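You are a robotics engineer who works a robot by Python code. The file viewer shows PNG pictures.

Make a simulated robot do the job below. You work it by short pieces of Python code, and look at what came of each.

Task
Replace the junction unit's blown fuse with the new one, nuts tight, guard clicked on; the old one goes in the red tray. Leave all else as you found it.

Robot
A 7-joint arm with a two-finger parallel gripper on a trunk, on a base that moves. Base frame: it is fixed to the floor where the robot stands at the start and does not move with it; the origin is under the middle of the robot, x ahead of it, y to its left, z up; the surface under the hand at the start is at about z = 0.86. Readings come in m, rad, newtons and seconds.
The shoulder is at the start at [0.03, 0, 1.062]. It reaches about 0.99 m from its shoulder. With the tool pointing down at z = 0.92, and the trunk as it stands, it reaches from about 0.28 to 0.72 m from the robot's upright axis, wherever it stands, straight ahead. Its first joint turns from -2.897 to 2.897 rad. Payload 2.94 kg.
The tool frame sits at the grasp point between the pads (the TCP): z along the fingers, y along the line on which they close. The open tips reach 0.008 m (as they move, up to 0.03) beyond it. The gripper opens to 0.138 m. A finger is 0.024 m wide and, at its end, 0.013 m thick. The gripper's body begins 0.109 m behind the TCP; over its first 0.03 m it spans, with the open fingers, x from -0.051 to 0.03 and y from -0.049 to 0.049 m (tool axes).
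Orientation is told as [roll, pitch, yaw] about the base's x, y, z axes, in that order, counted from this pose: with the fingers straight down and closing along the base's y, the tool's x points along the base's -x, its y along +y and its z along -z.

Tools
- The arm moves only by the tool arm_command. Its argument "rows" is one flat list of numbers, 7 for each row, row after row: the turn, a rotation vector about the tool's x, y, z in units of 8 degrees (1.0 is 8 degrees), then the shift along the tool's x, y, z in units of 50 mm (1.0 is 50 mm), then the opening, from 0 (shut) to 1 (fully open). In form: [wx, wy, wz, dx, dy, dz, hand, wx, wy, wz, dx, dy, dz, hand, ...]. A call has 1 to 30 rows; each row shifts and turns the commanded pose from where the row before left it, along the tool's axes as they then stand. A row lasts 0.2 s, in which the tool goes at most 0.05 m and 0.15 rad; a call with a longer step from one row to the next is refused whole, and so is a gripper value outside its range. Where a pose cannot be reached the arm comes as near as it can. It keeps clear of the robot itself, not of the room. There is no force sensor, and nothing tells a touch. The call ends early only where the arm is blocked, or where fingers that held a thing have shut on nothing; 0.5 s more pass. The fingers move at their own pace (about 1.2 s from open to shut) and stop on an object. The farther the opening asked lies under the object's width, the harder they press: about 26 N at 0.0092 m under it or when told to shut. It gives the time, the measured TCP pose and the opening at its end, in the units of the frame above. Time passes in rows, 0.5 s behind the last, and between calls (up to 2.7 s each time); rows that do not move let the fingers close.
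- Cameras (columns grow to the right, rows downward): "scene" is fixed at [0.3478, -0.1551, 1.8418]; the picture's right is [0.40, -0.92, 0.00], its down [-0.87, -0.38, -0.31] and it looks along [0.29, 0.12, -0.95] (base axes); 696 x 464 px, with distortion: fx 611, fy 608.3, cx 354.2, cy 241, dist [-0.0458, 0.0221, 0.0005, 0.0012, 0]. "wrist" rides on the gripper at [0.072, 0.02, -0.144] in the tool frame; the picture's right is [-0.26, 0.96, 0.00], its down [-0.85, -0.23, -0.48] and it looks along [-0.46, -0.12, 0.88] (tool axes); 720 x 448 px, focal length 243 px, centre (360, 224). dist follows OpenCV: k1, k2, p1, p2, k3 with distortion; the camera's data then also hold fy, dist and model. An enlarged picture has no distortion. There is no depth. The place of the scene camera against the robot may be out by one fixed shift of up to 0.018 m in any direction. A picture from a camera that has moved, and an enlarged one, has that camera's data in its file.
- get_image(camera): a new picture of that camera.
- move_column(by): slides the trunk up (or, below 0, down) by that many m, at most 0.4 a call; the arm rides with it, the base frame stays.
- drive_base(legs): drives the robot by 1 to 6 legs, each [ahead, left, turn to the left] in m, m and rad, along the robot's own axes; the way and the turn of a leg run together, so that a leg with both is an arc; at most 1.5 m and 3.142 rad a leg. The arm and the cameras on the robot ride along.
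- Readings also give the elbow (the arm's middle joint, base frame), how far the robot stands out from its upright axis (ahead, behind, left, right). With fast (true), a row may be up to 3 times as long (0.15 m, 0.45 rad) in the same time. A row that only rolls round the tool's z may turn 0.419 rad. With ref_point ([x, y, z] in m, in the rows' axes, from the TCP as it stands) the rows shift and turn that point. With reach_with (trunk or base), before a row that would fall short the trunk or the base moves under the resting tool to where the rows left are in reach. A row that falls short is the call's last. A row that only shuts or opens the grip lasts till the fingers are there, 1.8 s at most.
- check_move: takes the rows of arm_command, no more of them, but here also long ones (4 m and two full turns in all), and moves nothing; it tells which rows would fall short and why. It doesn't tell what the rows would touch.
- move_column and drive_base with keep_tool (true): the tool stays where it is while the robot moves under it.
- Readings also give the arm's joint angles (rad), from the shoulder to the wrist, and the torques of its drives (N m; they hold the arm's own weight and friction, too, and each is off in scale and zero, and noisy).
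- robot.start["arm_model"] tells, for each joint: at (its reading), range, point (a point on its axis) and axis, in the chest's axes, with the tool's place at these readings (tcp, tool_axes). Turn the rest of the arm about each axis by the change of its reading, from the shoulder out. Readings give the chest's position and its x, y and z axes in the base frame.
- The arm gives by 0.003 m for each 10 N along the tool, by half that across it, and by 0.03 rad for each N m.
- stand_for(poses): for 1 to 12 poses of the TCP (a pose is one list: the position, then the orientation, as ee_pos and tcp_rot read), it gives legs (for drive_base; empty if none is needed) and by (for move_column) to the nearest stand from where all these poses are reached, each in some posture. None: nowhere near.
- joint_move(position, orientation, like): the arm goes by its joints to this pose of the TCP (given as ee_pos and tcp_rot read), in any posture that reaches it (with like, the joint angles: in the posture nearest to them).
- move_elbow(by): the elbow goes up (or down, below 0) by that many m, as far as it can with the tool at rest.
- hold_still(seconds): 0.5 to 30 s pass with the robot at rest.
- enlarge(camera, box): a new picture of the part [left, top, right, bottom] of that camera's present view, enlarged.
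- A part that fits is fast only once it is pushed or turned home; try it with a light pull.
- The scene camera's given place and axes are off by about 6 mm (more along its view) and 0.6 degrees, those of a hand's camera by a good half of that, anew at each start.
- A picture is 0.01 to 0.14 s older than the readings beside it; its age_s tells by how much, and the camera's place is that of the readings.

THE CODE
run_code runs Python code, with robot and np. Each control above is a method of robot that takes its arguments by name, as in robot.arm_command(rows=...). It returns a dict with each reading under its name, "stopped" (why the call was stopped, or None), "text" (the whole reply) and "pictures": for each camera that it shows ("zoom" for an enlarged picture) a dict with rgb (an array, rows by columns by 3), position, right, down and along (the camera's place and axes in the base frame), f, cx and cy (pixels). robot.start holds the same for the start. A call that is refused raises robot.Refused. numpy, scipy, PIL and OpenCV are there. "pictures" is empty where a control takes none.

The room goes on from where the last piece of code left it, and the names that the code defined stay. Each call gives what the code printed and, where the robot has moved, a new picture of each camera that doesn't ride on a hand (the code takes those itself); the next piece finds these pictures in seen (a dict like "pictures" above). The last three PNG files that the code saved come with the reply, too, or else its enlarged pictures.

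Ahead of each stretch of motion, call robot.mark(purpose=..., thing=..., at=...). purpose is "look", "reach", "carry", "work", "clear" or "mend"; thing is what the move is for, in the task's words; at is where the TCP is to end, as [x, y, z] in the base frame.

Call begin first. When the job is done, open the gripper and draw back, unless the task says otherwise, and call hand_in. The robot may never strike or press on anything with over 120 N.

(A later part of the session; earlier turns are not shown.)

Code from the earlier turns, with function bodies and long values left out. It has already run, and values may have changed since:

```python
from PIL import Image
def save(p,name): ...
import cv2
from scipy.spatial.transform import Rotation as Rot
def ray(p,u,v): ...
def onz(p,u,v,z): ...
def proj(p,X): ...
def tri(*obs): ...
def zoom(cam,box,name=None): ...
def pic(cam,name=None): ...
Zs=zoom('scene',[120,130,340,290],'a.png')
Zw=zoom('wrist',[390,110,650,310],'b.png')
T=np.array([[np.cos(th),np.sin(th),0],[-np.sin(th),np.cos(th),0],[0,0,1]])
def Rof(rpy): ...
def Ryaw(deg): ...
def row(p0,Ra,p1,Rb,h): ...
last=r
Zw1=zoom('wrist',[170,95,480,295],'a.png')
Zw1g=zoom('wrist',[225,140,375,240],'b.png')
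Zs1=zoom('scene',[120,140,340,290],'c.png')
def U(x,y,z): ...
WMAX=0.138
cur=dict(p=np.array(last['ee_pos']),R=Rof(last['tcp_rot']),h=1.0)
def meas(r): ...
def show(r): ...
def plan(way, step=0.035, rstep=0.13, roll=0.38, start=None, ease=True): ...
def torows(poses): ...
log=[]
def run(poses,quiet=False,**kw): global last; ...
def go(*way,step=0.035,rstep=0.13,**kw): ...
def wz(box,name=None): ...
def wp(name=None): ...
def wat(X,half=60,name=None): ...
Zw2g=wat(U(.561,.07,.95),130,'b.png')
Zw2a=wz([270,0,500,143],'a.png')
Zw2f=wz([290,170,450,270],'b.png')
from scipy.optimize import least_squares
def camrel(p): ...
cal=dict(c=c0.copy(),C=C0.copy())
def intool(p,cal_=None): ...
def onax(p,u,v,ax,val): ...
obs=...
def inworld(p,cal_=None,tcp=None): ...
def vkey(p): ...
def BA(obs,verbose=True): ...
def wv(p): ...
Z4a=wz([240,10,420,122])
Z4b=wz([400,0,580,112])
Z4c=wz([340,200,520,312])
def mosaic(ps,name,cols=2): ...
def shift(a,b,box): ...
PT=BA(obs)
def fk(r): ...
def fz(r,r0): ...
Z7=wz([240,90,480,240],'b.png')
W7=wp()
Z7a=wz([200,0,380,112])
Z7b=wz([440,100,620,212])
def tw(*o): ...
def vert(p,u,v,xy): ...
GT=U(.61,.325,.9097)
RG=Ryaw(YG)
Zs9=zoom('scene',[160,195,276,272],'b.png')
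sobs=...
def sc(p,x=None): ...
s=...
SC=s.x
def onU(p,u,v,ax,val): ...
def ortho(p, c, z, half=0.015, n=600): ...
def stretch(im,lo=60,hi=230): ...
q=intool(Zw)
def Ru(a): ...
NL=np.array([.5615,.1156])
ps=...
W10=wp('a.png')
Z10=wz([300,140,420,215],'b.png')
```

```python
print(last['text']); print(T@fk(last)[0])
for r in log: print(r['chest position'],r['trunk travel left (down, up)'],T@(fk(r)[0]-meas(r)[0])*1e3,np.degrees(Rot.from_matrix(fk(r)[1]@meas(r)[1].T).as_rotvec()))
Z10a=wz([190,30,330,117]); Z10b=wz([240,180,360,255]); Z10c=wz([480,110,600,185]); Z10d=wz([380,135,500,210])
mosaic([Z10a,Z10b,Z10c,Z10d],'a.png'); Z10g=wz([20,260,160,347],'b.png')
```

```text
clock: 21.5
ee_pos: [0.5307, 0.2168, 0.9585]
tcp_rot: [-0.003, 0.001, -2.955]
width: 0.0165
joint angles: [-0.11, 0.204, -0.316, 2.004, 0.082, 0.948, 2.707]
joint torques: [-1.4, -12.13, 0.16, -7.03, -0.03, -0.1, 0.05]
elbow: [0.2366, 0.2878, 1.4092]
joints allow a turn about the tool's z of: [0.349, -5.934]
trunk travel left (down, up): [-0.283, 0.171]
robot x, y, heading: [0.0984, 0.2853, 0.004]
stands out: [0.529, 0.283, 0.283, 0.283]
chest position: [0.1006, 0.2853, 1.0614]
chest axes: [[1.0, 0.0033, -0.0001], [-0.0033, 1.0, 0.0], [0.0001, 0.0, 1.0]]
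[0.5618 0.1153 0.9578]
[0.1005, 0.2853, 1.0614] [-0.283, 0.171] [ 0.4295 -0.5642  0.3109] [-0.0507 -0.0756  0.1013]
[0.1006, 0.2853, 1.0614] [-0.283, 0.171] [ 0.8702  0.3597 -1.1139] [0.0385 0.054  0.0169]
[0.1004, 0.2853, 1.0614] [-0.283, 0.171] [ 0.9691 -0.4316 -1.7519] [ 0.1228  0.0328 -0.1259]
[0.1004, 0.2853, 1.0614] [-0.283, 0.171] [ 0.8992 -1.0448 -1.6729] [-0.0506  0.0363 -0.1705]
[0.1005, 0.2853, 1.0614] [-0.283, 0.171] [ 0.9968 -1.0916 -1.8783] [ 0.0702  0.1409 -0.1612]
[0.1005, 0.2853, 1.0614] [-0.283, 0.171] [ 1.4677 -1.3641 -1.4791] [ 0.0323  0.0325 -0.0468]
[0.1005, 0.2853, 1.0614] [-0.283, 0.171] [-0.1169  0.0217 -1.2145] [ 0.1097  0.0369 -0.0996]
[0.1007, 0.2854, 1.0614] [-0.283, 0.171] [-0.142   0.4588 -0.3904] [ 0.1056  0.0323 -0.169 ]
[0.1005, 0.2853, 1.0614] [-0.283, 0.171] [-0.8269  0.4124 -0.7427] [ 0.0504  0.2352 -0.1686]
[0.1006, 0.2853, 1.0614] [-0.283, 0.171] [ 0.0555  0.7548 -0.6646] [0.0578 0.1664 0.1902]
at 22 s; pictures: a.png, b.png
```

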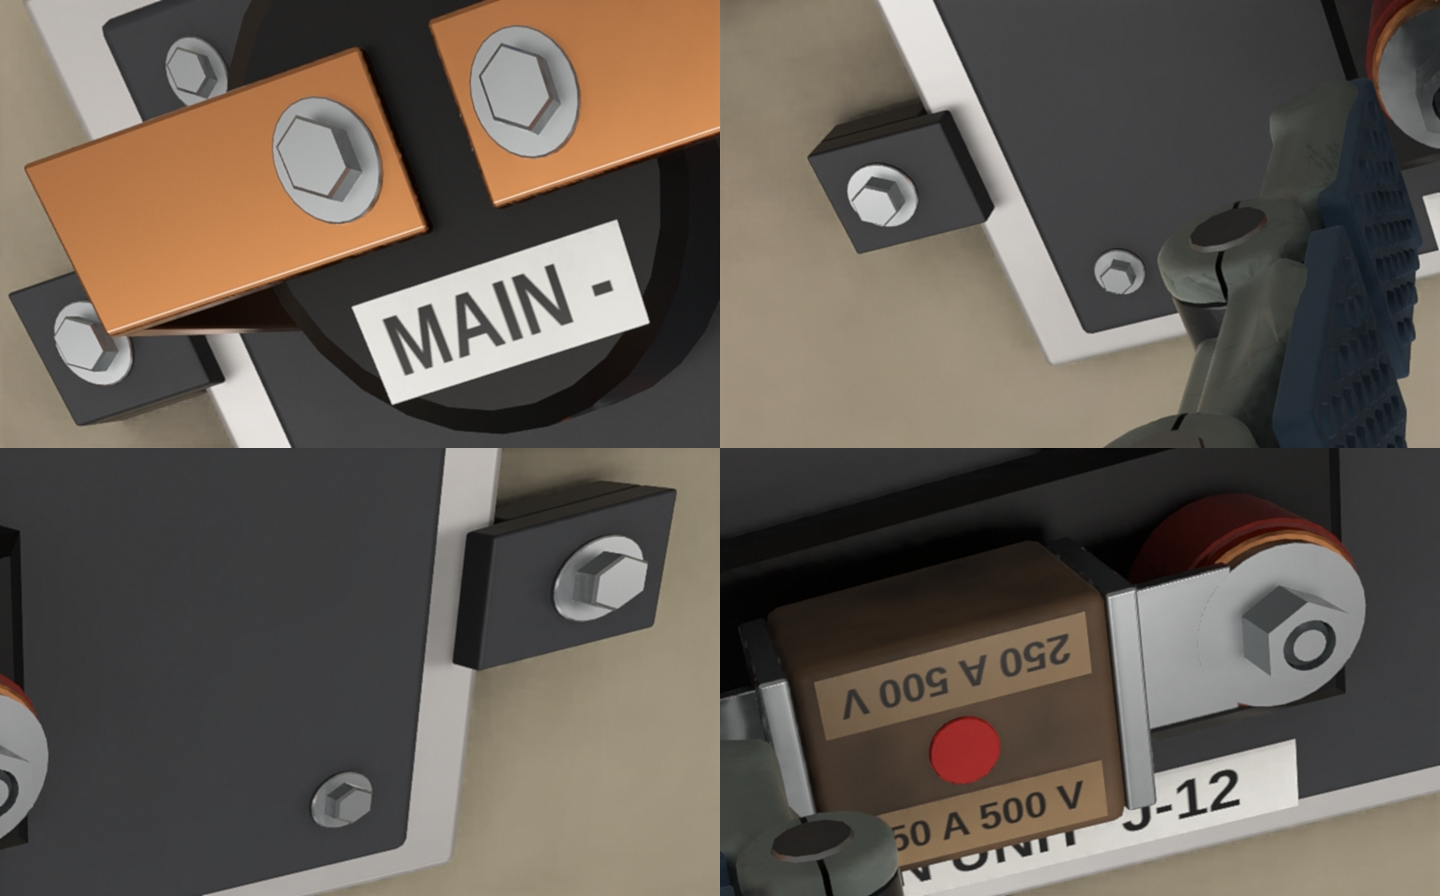

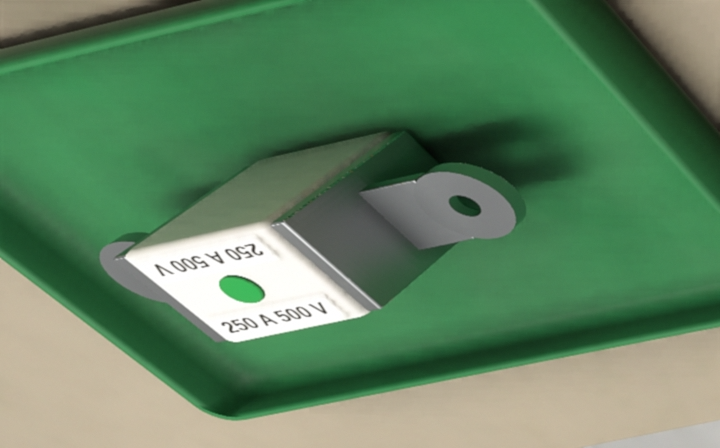

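```python
obs['mm1'].append((Z10a,310,156)); obs['mm2'].append((Z10a,513,87)); obs['clLF'].append((Z10b,151,206)); obs['pbFL'].append((Z10b,396,278)); obs['plFL'].append((Z10b,330,364)); obs['clRF'].append((Z10c,619,134)); obs['pbFR'].append((Z10c,350,356))
obs['mm1'][2]=(Z4b,427,89); obs['mm2'][2]=(Z4b,426,286); obs['mm1'][1]=(Zw2a,622,132); obs['mm2'][1]=(Zw2a,627,243)
obs['clLB']=[(Zw,589,234),(Zw1,587,239),(Z10a,80,338)]
obs['pcFL']=[(Zw1,466,39),(Zw,544,43),(Zw2a,51,158),(Z4a,104,114),(Z10b,365,334)]
for n,a,b,c,d in [('lTL',(352,306),(305,94),(554,134),(505,301)),('lTR',(616,220),(314,353),(566,286),(451,322)),('lBR',(649,323),(245,374),(525,296),(445,305)),('lBL',(392,404),(227,120),(509,148),(499,285))]:
    obs[n]=[(Z10a,*a),(Z4b,*b),(Zw2a,*c),(Zw1,*d)]
PT=BA(obs)
def fitscene():
    global SC
    s=least_squares(lambda x:np.concatenate([proj(sc(p,x),PT[n])-[u,v] for p,u,v,n in sobs]+[x[:3]/.012,x[3:]/.01]),np.zeros(6),x_scale=.001); SC=s.x; print(SC,s.fun.round(1))
fitscene()
def tws(w,s_):
    X,e=tri((wv(w[0]),*w[1:]),(sc(s_[0]),*s_[1:])); return T@X,e
for n,a,b in [('nutL',(Z10,378,340),(Zs9,165.5,173)),('nutR',(Z10d,589,196),(Zs9,489.7,244.3)),('dot',(Z10d,245,303),(Zs9,322,201)),('ringL',(Z10,375,316),(Zs9,175,184)),('ringR',(Z10d,572,177),(Zs9,497,255)),('capR',(Z10d,416,141),(Zs9,423,171)),('capL',(Z10,513,206),(Zs9,256,136))]:
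    X,e=tws(a,b); w=wv(a[0]); Rt=np.c_[w['right'],w['down'],w['along']]@cal['C'].T; tt=w['position']-Rt@cal['c']; print(n,X,e,'in tool',Rt.T@(U(*X)-tt))
print('tcp',T@tt)
```

```text
cost 46.987199067782356 226 dc mm [ 1.6486 -3.4796  0.0361] [0.6641 0.4633 3.9983] drot deg [-0.1425 -0.404   0.1254] [0.081  0.1086 0.1481]
[[ 0.2738  0.2026  0.4564  0.2569 -0.3972 -0.6473]
 [-0.5752  0.0236 -0.3706  0.4661 -0.0461 -1.1287]
 [ 0.0888  0.0575 -0.526  -0.0797  0.0492  1.8783]
 [ 0.4553 -0.1472 -0.8195  0.7385  0.9591 -1.8258]
 [-0.1605 -0.3209  0.7488 -0.5276 -0.4484  1.862 ]
 [-0.099   0.1792  0.4914 -0.1762 -0.0983 -0.2576]]
[[ 0.0125  0.0342 -0.0091]
 [ 0.0125  0.0353 -0.0494]
 [ 0.0119  0.0201  0.0247]]
clLF [0.5543 0.2186 0.8809] [0.6 0.8 4.2]
clRF [ 0.5538 -0.0812  0.879 ] [0.6 0.9 4.2]
pbFL [0.5293 0.1847 0.8793] [0.6 0.6 4.2]
pbFR [ 0.5294 -0.0461  0.8792] [0.5 0.7 4.2]
mp1 [0.6659 0.0095 0.9359] [0.8 0.7 4.2]
mp2 [ 0.6656 -0.014   0.9365] [0.8 0.8 4.2]
mm1 [0.6661 0.1533 0.9373] [0.7 0.6 4.2]
mm2 [0.6658 0.1292 0.938 ] [0.7 0.6 4.2]
plFL [0.5108 0.2072 0.8704] [0.6 0.7 4.2]
t1 [0.5489 0.1022 0.9374] [0.4 0.5 4.1]
t2 [0.5487 0.1306 0.9366] [0.4 0.5 4.1]
t3 [0.5743 0.1162 0.9359] [0.4 0.5 4.2]
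t4 [0.5487 0.023  0.9364] [0.4 0.9 4.3]
t5 [0.574  0.0362 0.9351] [0.5 1.  4.4]
t6 [0.574  0.0087 0.9368] [0.5 0.6 4.1]
clLB [0.6645 0.2183 0.8806] [0.7 1.1 4.4]
pcFL [0.5183 0.1962 0.8757] [0.6 0.6 4.2]
lTL [0.6524 0.1576 0.931 ] [0.6 0.6 4.2]
lTR [0.6522 0.1238 0.9316] [0.6 0.5 4.2]
lBR [0.6413 0.1239 0.9311] [0.6 0.5 4.2]
lBL [0.6414 0.1577 0.9307] [0.6 0.6 4.2]
[-0.0105 -0.0003  0.0101 -0.008   0.0068 -0.0036] [-0.2 -0.4  1.6  0.7  0.4  0.1  0.1 -0.9  0.8  0.6 -1.1  0.4  0.2  0.4 -0.7  0.2 -0.9 -1.3 -0.7  0.2  0.7 -0.4 -1.4  0.4  2.1  1.1 -0.9 -1.  -0.9
 -0.   0.8 -0.8  0.7 -0.4]
nutL [0.5617 0.1153 0.9188] [0.0004, 0.0004] in tool [-0.0002 -0.0006  0.0392]
nutR [0.5615 0.0238 0.9184] [0.0002, 0.0002] in tool [-0.0005  0.0908  0.0393]
dot [0.5616 0.0696 0.9252] [0.0003, 0.0003] in tool [-0.0004  0.045   0.0327]
ringL [0.5617 0.1154 0.9095] [0.0002, 0.0002] in tool [-0.0002 -0.0007  0.0485]
ringR [0.5614 0.0229 0.9105] [0.0004, 0.0004] in tool [-0.0007  0.0918  0.0472]
capR [0.5762 0.046  0.9236] [0.0001, 0.0001] in tool [0.0142 0.0687 0.0342]
capL [0.5763 0.0935 0.9223] [0.0002, 0.0002] in tool [0.0144 0.0212 0.0357]
tcp [0.5618 0.1145 0.958 ]
at 22 s; pictures: none, as the robot has not moved
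```

```python
NL=np.array([.5616,.1153]); NR=np.array([.5615,.0236]); ZN=.9385
cur['p']=tt.copy()
h=0.0132/WMAX
run([(U(*NL,z),Ru(-180),h) for z in (.953,.945,ZN)])
BX=[300,160,420,235]
Z11=wz(BX,'a.png')
q=intool(Z11)
im=Z11['rgb'].copy()
for X in ([0,0,.0197],[0,0,.0285]): cv2.drawMarker(im,tuple(int(round(a)) for a in proj(q,X)),(255,0,0),0,12,1)
Image.fromarray(im).save('a.png')
```

```text
t 22.6 U [0.5609 0.1166 0.9404] rpy [  -0.17    0.   -169.82] w 0.0135 stop None 
  q [-0.108, 0.232, -0.314, 2.028, 0.094, 0.897, 2.707] 
  tq [-0.87, -11.9, -0.1, -6.24, 0.07, -0.06, 0.06]
  err mm [-0.7   1.29  1.9 ] deg [ 0.17  0.03 -0.52]
at 23 s; pictures: scene, a.png
```

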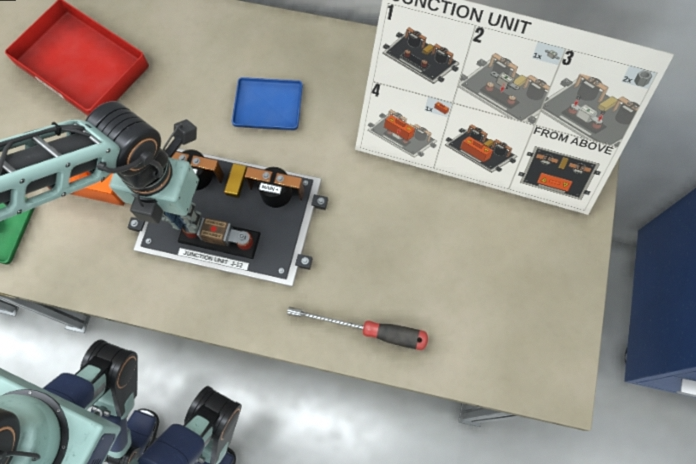

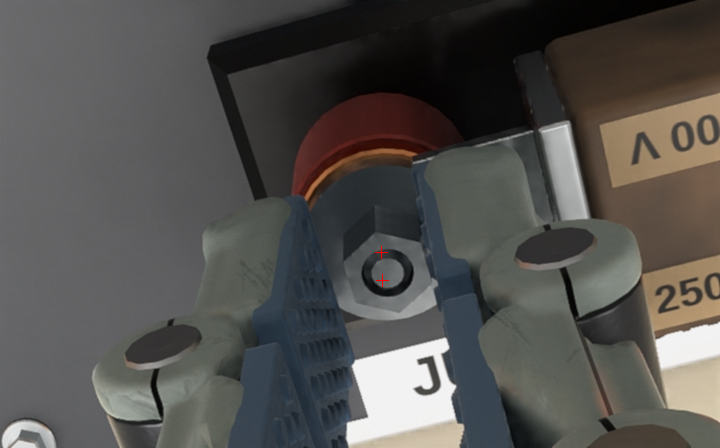

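```python
LM={'mainM':(.6468,.1408,.931,.012),'mainP':(.6468,-.002,.931,.012),'jL':(.524,.122,.8765,.009),'jM':(.524,.085,.8765,.008),'jM2':(.524,.05,.8765,.008),'jR':(.524,.017,.8765,.009),
    'cFL':(.5183,.1962,.8757,.006),'cFR':(.5183,-.0575,.8757,.006),'cBR':(.6995,-.0575,.8757,.006)}
def gray(a): return cv2.cvtColor(a,cv2.COLOR_RGB2GRAY).astype('float32')
RES=0.0002; REF={}
for n,(x,y,z,hf) in LM.items(): REF[n]=ortho(sc(Zs1),(x,y),z,hf,int(round(2*hf/RES))+1)
mosaic(list(REF.values()),'a.png',5)
def lmpos(n): return PT[n] if n in PT else U(*LM[n][:3])
def match(p,n,w=None):
    w=w or wv(p); x,y,z=T@lmpos(n); hf=LM[n][3]; m=0.004
    uv=proj(w,lmpos(n)); H,Wd=p['rgb'].shape[:2]
    if not(15<uv[0]<Wd-15 and 15<uv[1]<H-15): return None
    I=cv2.GaussianBlur(gray(ortho(w,(x,y),z,hf+m,int(round(2*(hf+m)/RES))+1)),(0,0),1.5)
    S=cv2.matchTemplate(I,cv2.GaussianBlur(gray(REF[n]),(0,0),1),cv2.TM_CCOEFF_NORMED); i,j=np.unravel_index(S.argmax(),S.shape)
    if S[i,j]<(0.93 if n[0]=='c' else 0.85) or i in(0,S.shape[0]-1) or j in(0,S.shape[1]-1): return None
    di=.5*(S[i-1,j]-S[i+1,j])/(S[i-1,j]-2*S[i,j]+S[i+1,j]); dj=.5*(S[i,j-1]-S[i,j+1])/(S[i,j-1]-2*S[i,j]+S[i,j+1])
    uv=proj(w,U(x+m-(i+di)*RES,y+m-(j+dj)*RES,z)); return (p,float(uv[0]),float(uv[1]))
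def grab():
    full=wp(); w=wv(full); out={}
    for n in LM:
        if (lmpos(n)-w['position'])@w['along']<.03: continue
        u,v=proj(w,lmpos(n))
        if not(8<u<712 and 8<v<400): continue
        u=np.clip(u,70,650); v=np.clip(v,44,404); o=match(wz([u-70,v-44,u+70,v+44]),n)
        if o: out[n]=o
    return out
for views in ([Zw],[Zw1g,Zw1],[Zw2a,Zw2f,Zw2g],[Z4a,Z4b,Z4c],[Z10a,Z10b,Z10c,Z10d,W10],[Z7a,Z7b,W7]):
    got=[]
    for n in LM:
        for p in views:
            o=match(p,n)
            if o: obs.setdefault(n,[]).append(o); got.append(n); break
    print(got)
g=grab(); print(list(g))
for n,o in g.items(): obs.setdefault(n,[]).append(o)
def refit(v=False):
    global PT
    PT=BA({n:o for n,o in obs.items() if len(o)>1},v)
refit(True)
def vtcp(p):
    w=wv(p); Rt=np.c_[w['right'],w['down'],w['along']]@cal['C'].T; return w['position']-Rt@cal['c'],Rt
print(T@vtcp(Z11)[0],T@vtcp(Z10)[0],T@fk(last)[0])
```

```text
['mainP', 'cFL', 'cFR', 'cBR']
['mainM', 'mainP', 'jL', 'jM', 'jM2', 'jR', 'cFL', 'cFR']
['mainM', 'mainP', 'cFL', 'cFR']
['mainM', 'mainP', 'cFL']
['mainM', 'jL', 'jR', 'cFL', 'cFR']
['mainM', 'mainP', 'cFL']
['mainM', 'jR', 'cFL', 'cFR']
cost 56.081833920677305 294 dc mm [ 1.8748 -3.5059  0.124 ] [0.5945 0.4302 3.9987] drot deg [-0.1812 -0.4009  0.1087] [0.075  0.1013 0.1467]
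[[ 0.3082  0.2146  0.2662  0.0223 -0.3695 -0.6581]
 [-0.6269  0.229  -0.3674  0.6822 -0.078  -1.3217]
 [ 0.4933 -0.4327  0.2617 -0.3975 -0.347   2.0135]
 [-0.2354  0.4461 -0.3217  0.1314  0.624   1.3905]
 [ 0.6554 -0.5783 -0.2868 -0.0335 -0.2376 -0.9598]
 [ 0.1937 -0.0051 -0.7845  0.7113  1.2199 -2.077 ]
 [-0.4394 -0.2094  0.8075 -0.2514 -0.3641  1.6599]
 [-0.3374  0.3038  0.4357 -0.1495 -0.0616 -0.2389]]
[[ 0.0124  0.0344 -0.0083]
 [ 0.0125  0.0354 -0.0489]
 [ 0.0119  0.0201  0.0254]]
clLF [0.5541 0.2191 0.8807] [0.6 0.7 4.2]
clRF [ 0.5537 -0.081   0.8789] [0.6 0.8 4.2]
pbFL [0.5292 0.1852 0.879 ] [0.5 0.5 4.2]
pbFR [ 0.5293 -0.0459  0.8791] [0.5 0.6 4.1]
mp1 [0.6659 0.0098 0.9356] [0.7 0.7 4.1]
mp2 [ 0.6656 -0.0138  0.9363] [0.8 0.8 4.1]
mm1 [0.6661 0.1537 0.9369] [0.6 0.6 4.2]
mm2 [0.6659 0.1296 0.9376] [0.6 0.5 4.2]
plFL [0.5107 0.2076 0.8702] [0.6 0.6 4.2]
t1 [0.5487 0.1025 0.937 ] [0.4 0.4 4.1]
t2 [0.5486 0.131  0.9363] [0.4 0.4 4.1]
t3 [0.5742 0.1165 0.9355] [0.4 0.4 4.1]
t4 [0.5486 0.0233 0.9361] [0.4 0.8 4.2]
t5 [0.5739 0.0364 0.9346] [0.4 0.9 4.4]
t6 [0.5739 0.009  0.9364] [0.5 0.6 4.1]
clLB [0.6645 0.2189 0.8802] [0.7 1.  4.3]
pcFL [0.5182 0.1966 0.8755] [0.6 0.6 4.2]
lTL [0.6524 0.1581 0.9307] [0.6 0.6 4.2]
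lTR [0.6522 0.1242 0.9312] [0.6 0.5 4.2]
lBR [0.6413 0.1243 0.9307] [0.5 0.5 4.2]
lBL [0.6414 0.1582 0.9303] [0.5 0.5 4.1]
mainP [ 0.6462 -0.0016  0.9313] [0.6 0.7 4.1]
cFL [0.5183 0.1962 0.8743] [0.6 0.6 4.1]
cFR [ 0.5191 -0.0574  0.8743] [0.5 0.7 4.1]
mainM [0.646  0.1407 0.9304] [0.5 0.5 4.1]
jL [0.5239 0.1212 0.8761] [0.8 0.9 4.8]
jR [0.5243 0.0169 0.8773] [0.5 0.6 4.2]
[0.5613 0.1161 0.9407] [0.5616 0.115  0.9582] [0.5619 0.1156 0.9398]
at 23 s; pictures: a.png
```

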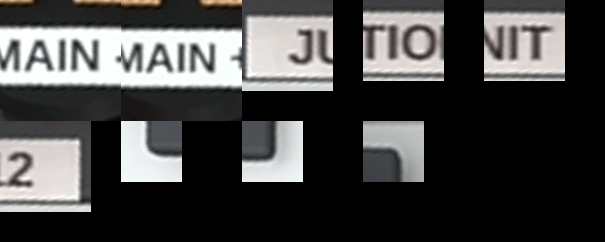

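```python
fitscene()
for n,a,b in [('nutL',(Z10,378,340),(Zs9,165.5,173)),('nutL',(Z11,387,271),(Zs9,165.5,173)),('nutR',(Z10d,589,196),(Zs9,489.7,244.3))]: print(n,tws(a,b))
NL=np.array([.5615,.1156]); NR=np.array([.5615,.0239])
cur['p']=vtcp(Z11)[0]
run([(U(*NL,ZN),Ru(-180),h),(U(*NL,ZN),Ru(-180),0)]); rB=last
Z12=wz(BX)
robot.mark(purpose='work',thing='left nut',at=list(U(*NL,ZN)))
run([(U(*NL,ZN),Ru(a),0) for a in (-176,-170,-160,-147,-133,-120)])
Z13=wz(BX); mosaic([Z12,Z13],'a.png'); zoom('scene',[160,195,276,272],'b.png')
```

```text
[-0.0111 -0.001   0.0103 -0.0072  0.0065 -0.0035] [-0.3 -0.4  1.6  0.6  0.4  0.1  0.  -1.   0.8  0.5 -1.1  0.4  0.3  0.4 -0.6  0.1 -0.9 -1.2 -0.8  0.2  0.7 -0.4 -1.5  0.4  2.3  1.2 -0.9 -1.  -0.9
 -0.1  0.9 -0.7  0.7 -0.3]
nutL (array([0.5615, 0.1156, 0.9186]), [0.0004, 0.0004])
nutL (array([0.5615, 0.1157, 0.9187]), [0.0004, 0.0004])
nutR (array([0.5613, 0.024 , 0.9183]), [0.0002, 0.0002])
t 23.3 U [0.5624 0.1156 0.938 ] rpy [  -0.06   -0.06 -169.14] w 0.0099 stop None 
  q [-0.106, 0.236, -0.314, 2.032, 0.096, 0.89, 2.697] 
  tq [-0.27, -11.38, -0.17, -6.69, 0.2, 0.08, -0.01]
  err mm [ 0.94 -0.02 -0.5 ] deg [0.05 0.07 0.16]
t 25.0 U [0.5625 0.1157 0.9382] rpy [  -0.17   -0.06 -109.15] w 0.0099 stop None 
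  q [0.016, 0.229, -0.173, 2.03, 0.051, 0.89, 1.693] 
  tq [-0.25, -12.11, 0.5, -6.74, 0.08, 0.0, 0.01]
  err mm [ 0.96  0.08 -0.3 ] deg [0.   0.18 0.15]
at 25 s; pictures: scene, a.png, b.png
```

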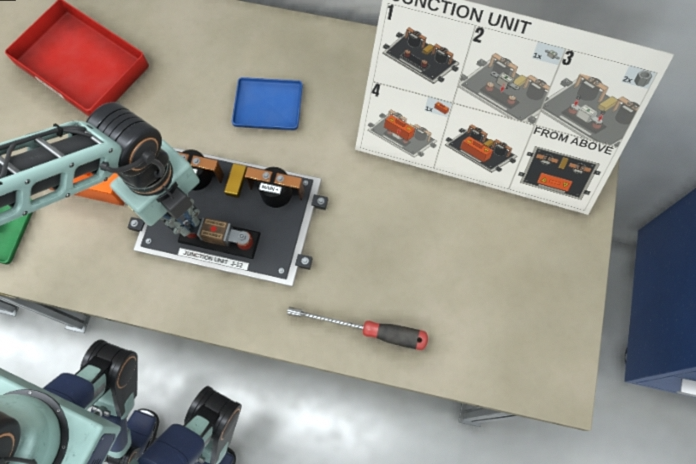

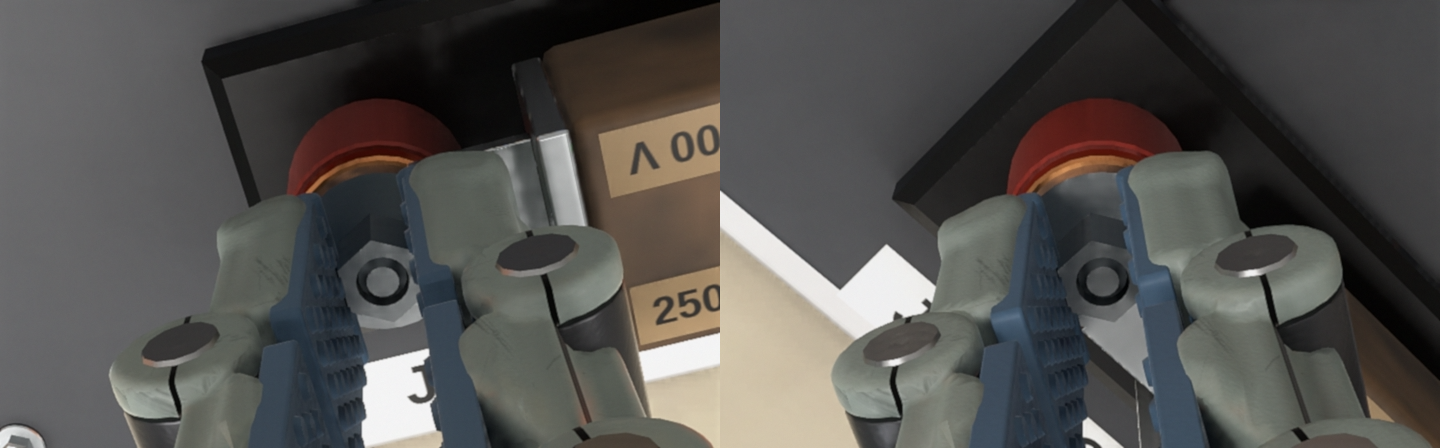

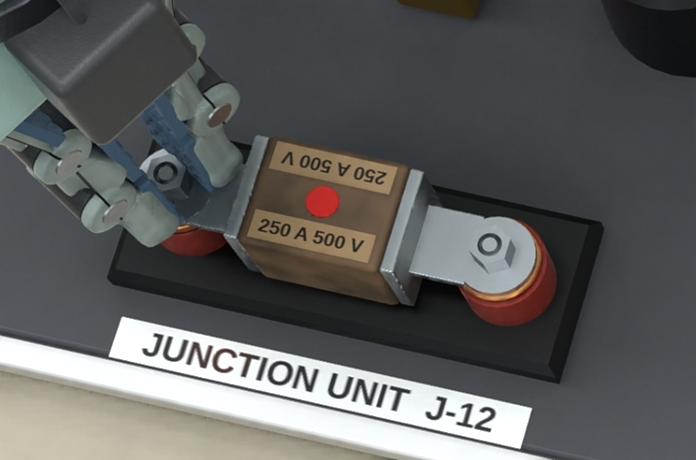

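```python
def helix(xy,a0,a1,z0,z1,h=0,step=22):
    n=int(np.ceil(abs(a1-a0)/step)); return [(U(*xy,z0+(z1-z0)*i/n),Ru(a0+(a1-a0)*i/n),h) for i in range(1,n+1)]
try: run(helix(NL,-120,-30,ZN,ZN+.0004,step=22.5))
except robot.Refused as e:
    print(e); run(helix(NL,-120,-30,ZN,ZN,step=22.5))
Z14=wz(BX); mosaic([Z13,Z14],'a.png'); zoom('scene',[160,195,276,272],'b.png')
```

```text
t 26.6 U [0.5624 0.1157 0.9384] rpy [ -0.11  -0.11 -19.48] w 0.0099 stop None 
  q [0.195, 0.222, 0.028, 2.033, -0.01, 0.885, 0.185] 
  tq [-1.17, -14.82, 0.31, -8.37, -0.03, 0.1, 0.11]
  err mm [ 0.86  0.1  -0.5 ] deg [-0.15 -0.07 -0.18]
at 27 s; pictures: scene, a.png, b.png
```

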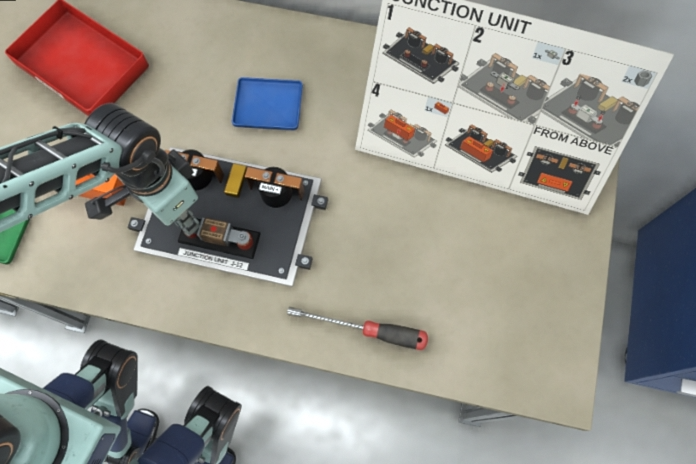

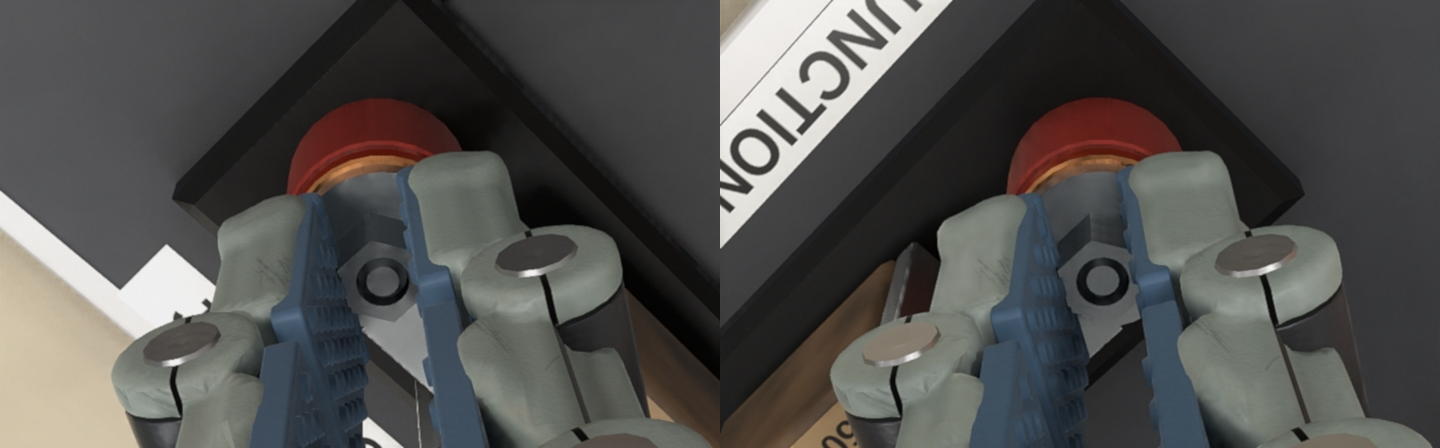

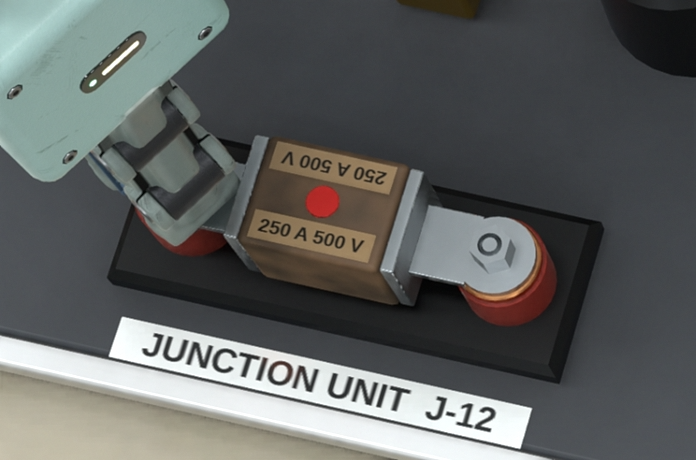

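```python
print(robot.check_move(rows=torows(helix(NL,-30,180,ZN+.0004,ZN+.001)))['text'])
run(helix(NL,-30,120,ZN+.0004,ZN+.0009,step=22.5))
Z15=wz(BX); 
def crop(p,c=(383,262),s=80,k=4): return cv2.resize(p['rgb'][c[1]-s:c[1]+s,c[0]-s:c[0]+s],None,fx=k,fy=k,interpolation=cv2.INTER_CUBIC)
mosaic([stretch(crop(p,k=3),0,170) for p in (Z12,Z14,Z15)],'a.png',3); zoom('scene',[160,195,276,272],'b.png')
def fix(add=True):
    g=grab()
    for n,o in g.items(): obs.setdefault(n,[]).append(o)
    refit(); t,R=vtcp(wp()); print('vision',list(g),T@t,np.degrees(T@Rot.from_matrix(R@cur['R'].T).as_rotvec()).round(2)); return t,R
fix(); print(cal['c'])
```

```text
every row is in reach
t 28.6 U [0.5614 0.1161 0.9405] rpy [  0.11  -0.23 131.09] w 0.0099 stop None 
  q [0.557, 0.246, 0.435, 2.028, -0.131, 0.897, -2.335] 
  tq [-0.5, -13.76, 0.71, -9.66, -0.5, -0.58, 0.1]
  err mm [-0.09  0.48  1.1 ] deg [0.1  0.24 0.39]
vision ['mainM', 'jM', 'jM2', 'jR'] [0.5613 0.1156 0.9396] [0.15 0.23 0.36]
[ 0.0739  0.0164 -0.1439]
at 29 s; pictures: scene, a.png, b.png
```

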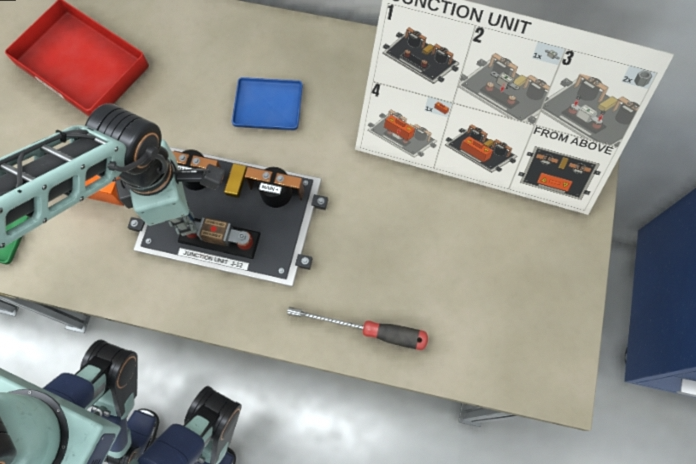

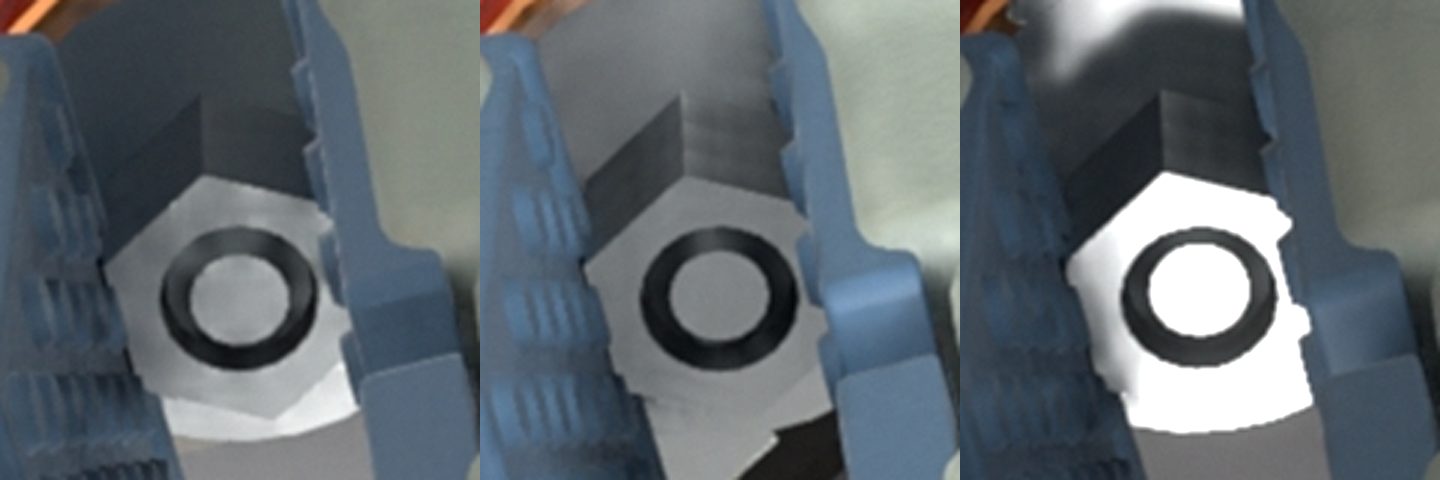

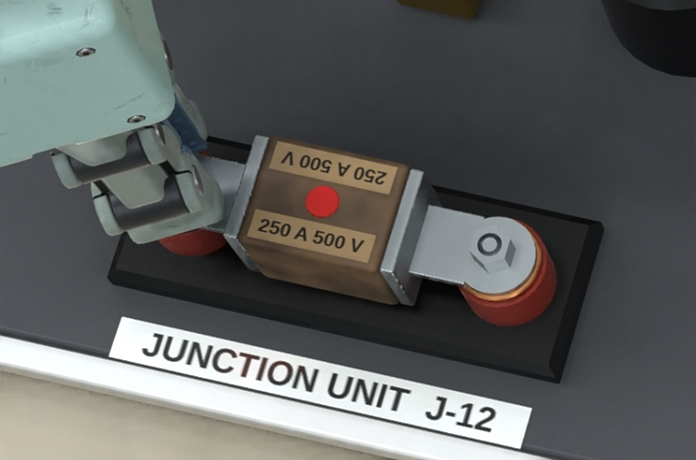

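```python
run(helix(NL,120,180,ZN+.0009,ZN+.0025,step=22.5))
Z16=wz(BX); mosaic([stretch(crop(p,k=3),0,170) for p in (Z12,Z15,Z16)],'a.png',3); t,R=fix(); print(fz(last,rB))
```

```text
t 29.8 U [0.5615 0.1161 0.9409] rpy [  -0.23   -0.17 -169.54] w 0.0099 stop None 
  q [1.155, 0.475, 1.197, 2.028, -0.527, 1.0, -3.014] 
  tq [0.36, -12.43, 5.05, -10.89, -0.94, -0.57, 0.08]
  err mm [ 0.01  0.46 -0.1 ] deg [ 0.19  0.21 -0.24]
vision ['mainM', 'jR', 'cFL', 'cFR'] [0.5613 0.1156 0.94  ] [ 0.21  0.15 -0.22]
[ 3.8874  1.4629 11.2782]
at 30 s; pictures: scene, a.png
```

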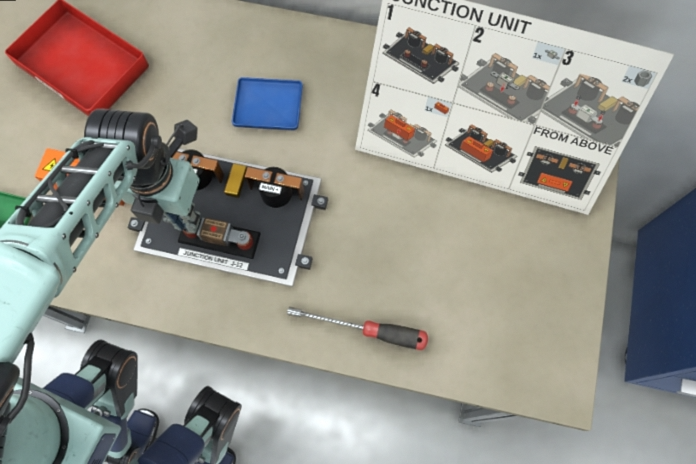

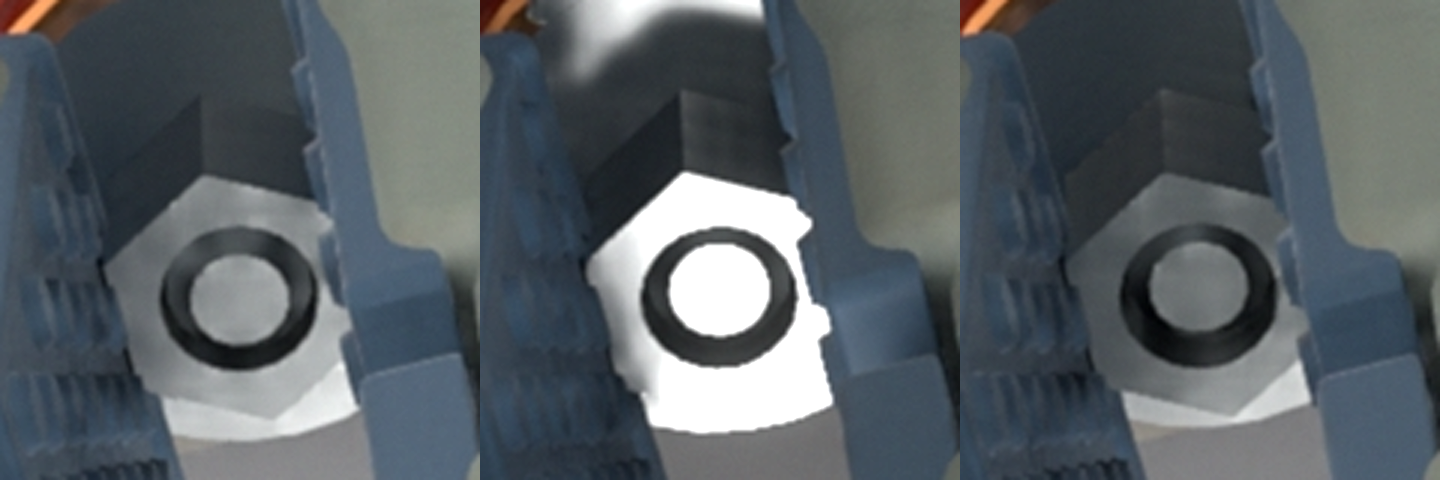

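```python
HO=0.0138/WMAX
def rewind(xy,a0,a1,z1,z0=None,zup=.9545):
    z0=cur['p'][2] if z0 is None else z0
    ps=[(cur['p'].copy(),cur['R'],HO)]
    s=np.sign(a1-a0)
    ps+=[(U(*xy,zup-.002),Ru(a0+s*4),HO)]
    ps+=helix(xy,a0+s*4,a1-s*4,zup,zup,HO,step=23)
    ps+=[(U(*xy,(zup+z1)/2-.002),Ru(a1),HO),(U(*xy,z1),Ru(a1),HO)]
    return ps
def nutoff(p):
    # centre of nut's hole and stud's end in the zoomed wrist picture
    return None
turned=360
try: run(rewind(NL,180,-180,ZN+.001))
except robot.Refused as e: print(e)
Z17=wz(BX); mosaic([Z11,Z17],'a.png'); t,R=fix()
```

```text
row 3 steps farther than a row can; nothing moved
vision ['mainM', 'jR', 'cFL', 'cFR'] [0.5613 0.1156 0.9399] [ 0.2   0.15 -0.22]
at 30 s; pictures: scene, a.png
```

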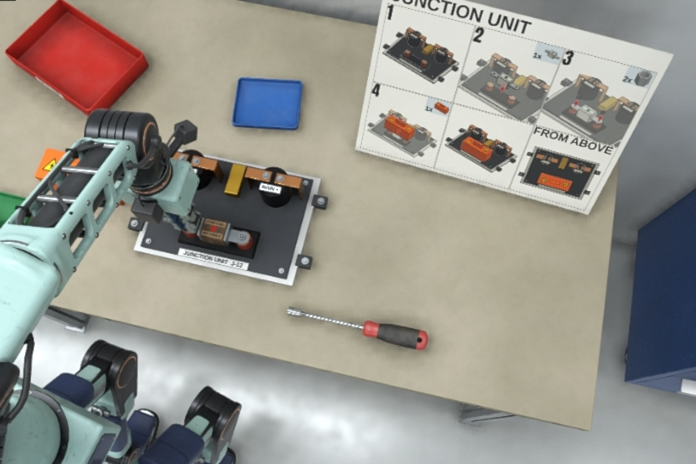

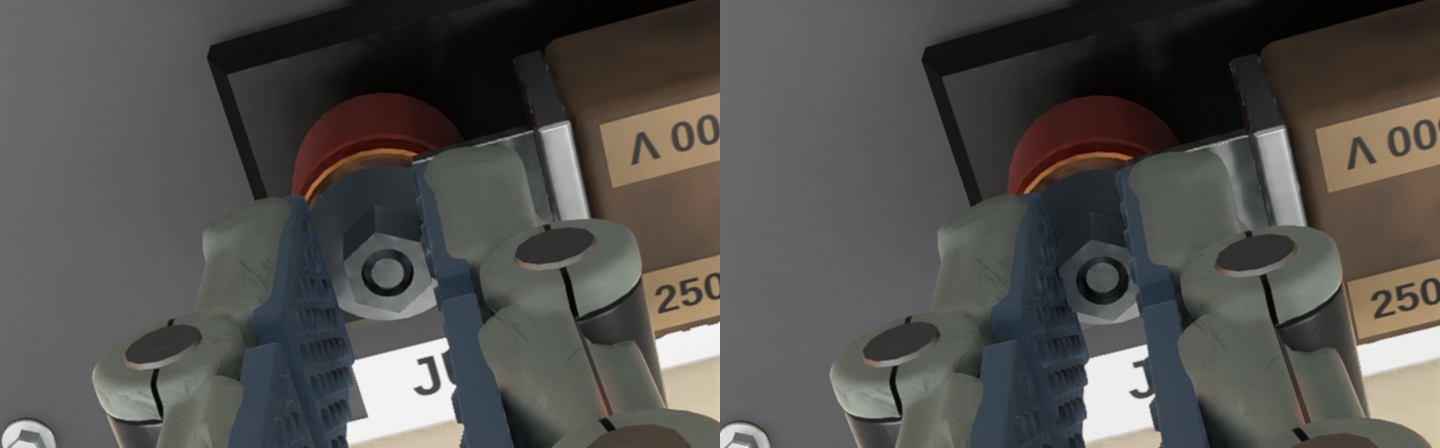

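```python
def rewind(xy,a0,a1,z1,zup=.9545):
    ps=[(cur['p'].copy(),cur['R'],HO)]
    s=np.sign(a1-a0)
    ps+=[(U(*xy,zup),Ru(a0+s*4),HO)]
    ps+=helix(xy,a0+s*4,a1-s*6,zup,zup,HO,step=23.5)
    ps+=[(U(*xy,(zup+z1)/2-.001),Ru(a1),HO),(U(*xy,z1),Ru(a1),HO)]
    return ps
run(rewind(NL,180,-180,ZN+.001))
Z17=wz(BX); mosaic([Z11,Z17],'a.png'); t,R=fix()
```

```text
t 34.2 U [0.5622 0.1158 0.9418] rpy [  -0.11   -0.17 -169.25] w 0.0133 stop None 
  q [0.328, 0.223, 0.176, 2.028, -0.049, 0.897, 2.833] 
  tq [-0.44, -12.34, 0.88, -6.66, 0.0, -0.04, 0.02]
  err mm [0.68 0.24 2.3 ] deg [0.08 0.19 0.05]
vision ['mainM', 'jR', 'cFL', 'cFR'] [0.5611 0.1162 0.9417] [0.1  0.17 0.06]
at 34 s; pictures: scene, a.png
```

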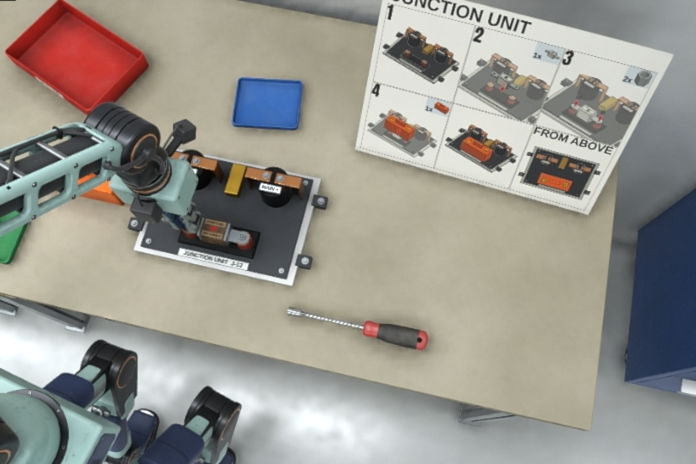

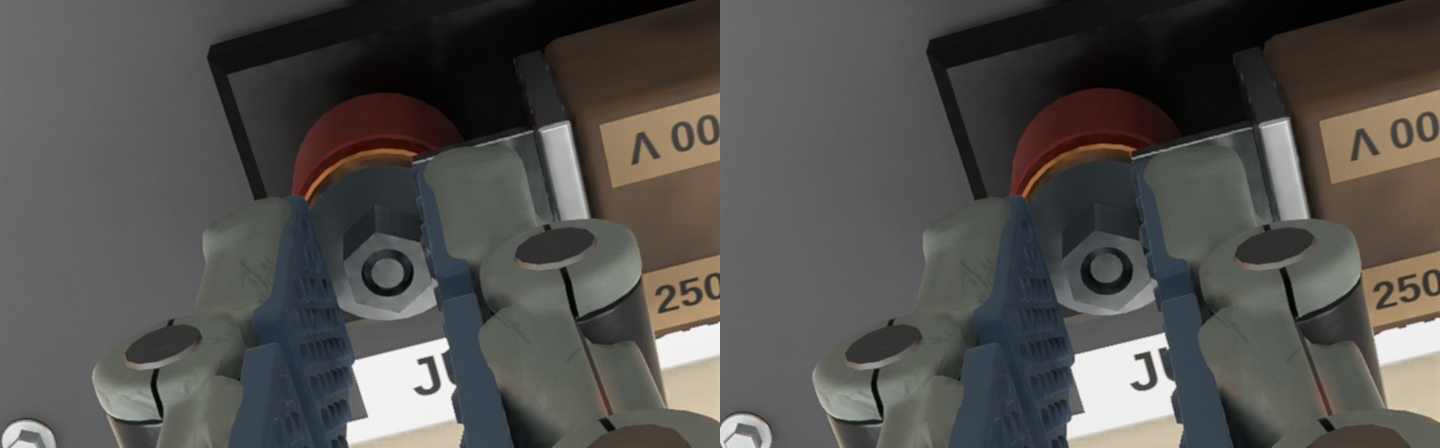

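```python
Z18=wz(BX); print(shift(Z17,Z18,(330,200,440,320)))
```

```text
(array([ 0.0085, -0.0039]), 1.0)
at 34 s; pictures: 168_zoom.png
```

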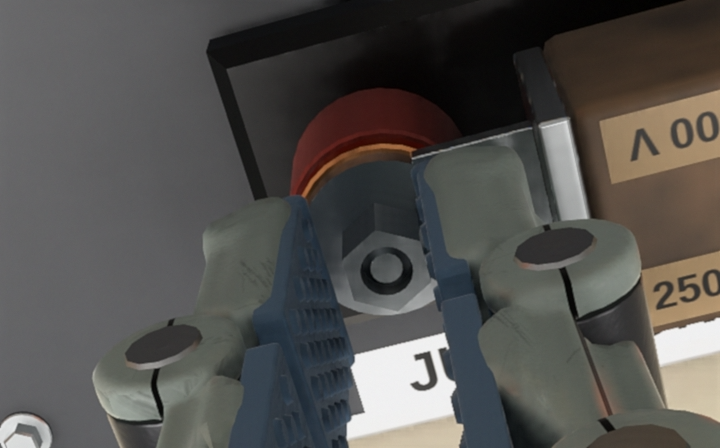

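```python
def stroke(xy,z,pull=.0013,a0=-180,a1=120):
    ps=[(U(*xy,z),Ru(a0),HO),(U(*xy,z),Ru(a0),0)]
    dz=(a1-a0)/360*.001
    ps+=helix(xy,a0,a1-6,z,z+dz,0,step=23)
    ps+=[(U(*xy,z+dz+pull),Ru(a1),0)]
    return ps
cur['p']=t.copy()
run(stroke(NL,ZN+.001)); turned+=300
Z19=wz(BX); mosaic([stretch(crop(p,k=3),0,230) for p in (Z12,Z15,Z19)],'a.png',3); t,R=fix(); print(turned)
```

```text
t 38.0 U [0.5611 0.1145 0.9408] rpy [  0.11   0.06 130.86] w 0.0098 stop None 
  q [1.101, 0.414, 1.11, 2.028, -0.454, 0.97, -2.037] 
  tq [-0.79, -8.75, 3.25, -5.81, -0.19, -0.02, 0.03]
  err mm [-0.38 -1.09 -0.83] deg [-0.12  0.05  0.16]
vision ['mainM', 'jM', 'jM2', 'jR'] [0.5616 0.1151 0.9415] [-0.1   0.08  0.12]
660
at 38 s; pictures: scene, a.png
```

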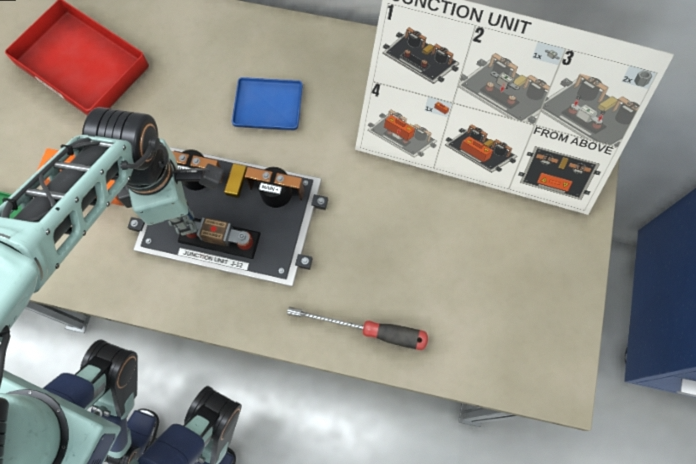

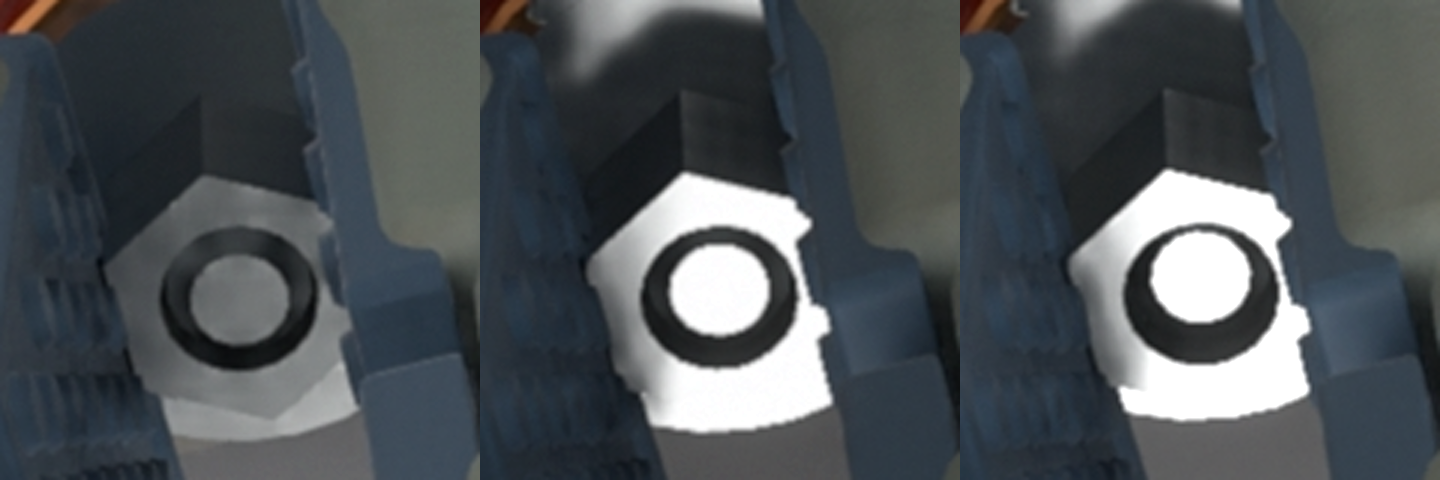

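```python
r0=last; print(last['elbow'])
run([(cur['p']+[0,0,.002],cur['R'],0)])
Z20=wz(BX); mosaic([stretch(crop(p,k=3),0,255) for p in (Z15,Z19,Z20)],'a.png',3); t,R=fix(); print(fz(last,r0))
```

```text
[0.2299, 0.1573, 1.3861]
t 38.3 U [0.5612 0.1145 0.9408] rpy [  0.23   0.   130.75] w 0.0098 stop None 
  q [1.098, 0.415, 1.108, 2.025, -0.456, 0.976, -2.035] 
  tq [-0.42, -10.27, 3.75, -8.62, -0.35, -0.44, 0.0]
  err mm [-0.28 -1.11 -2.83] deg [-0.15  0.17  0.05]
vision ['mainM', 'jM', 'jM2', 'jR'] [0.5616 0.115  0.9414] [-0.11  0.18  0.07]
[ 1.9982 -1.5438  5.666 ]
at 38 s; pictures: scene, a.png
```

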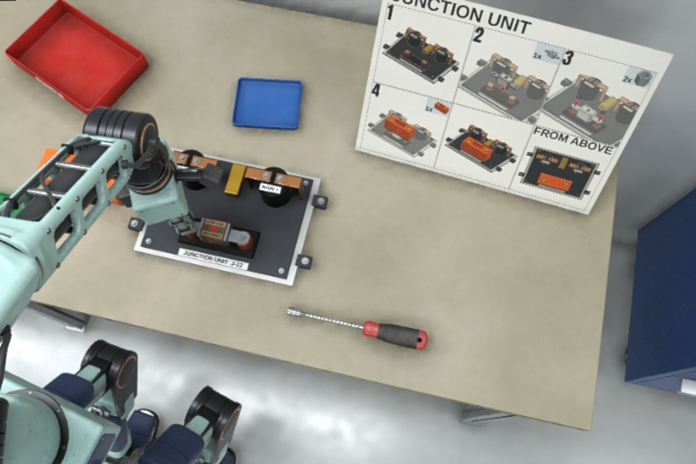

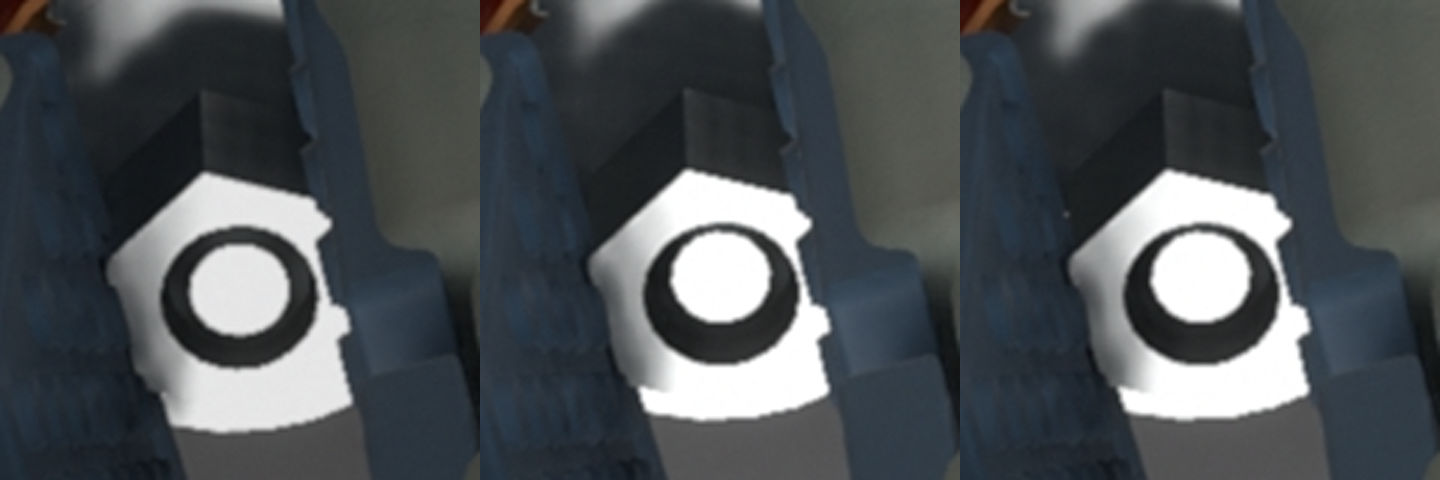

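```python
run(rewind(NL,120,-180,ZN+turned/360*.001))
Z17=wz(BX); mosaic([Z11,Z17],'a.png'); t,R=fix()
```

```text
t 43.0 U [0.5614 0.1148 0.9402] rpy [  -0.06   -0.17 -169.14] w 0.0132 stop None 
  q [0.377, 0.23, 0.23, 2.026, -0.068, 0.895, 2.847] 
  tq [-1.02, -12.77, 1.27, -6.42, 0.13, 0.12, 0.1]
  err mm [-0.13 -0.83 -0.13] deg [0.02 0.18 0.16]
vision ['mainM', 'jR', 'cFL', 'cFR'] [0.5613 0.1148 0.9399] [0.06 0.18 0.11]
at 43 s; pictures: scene, a.png
```

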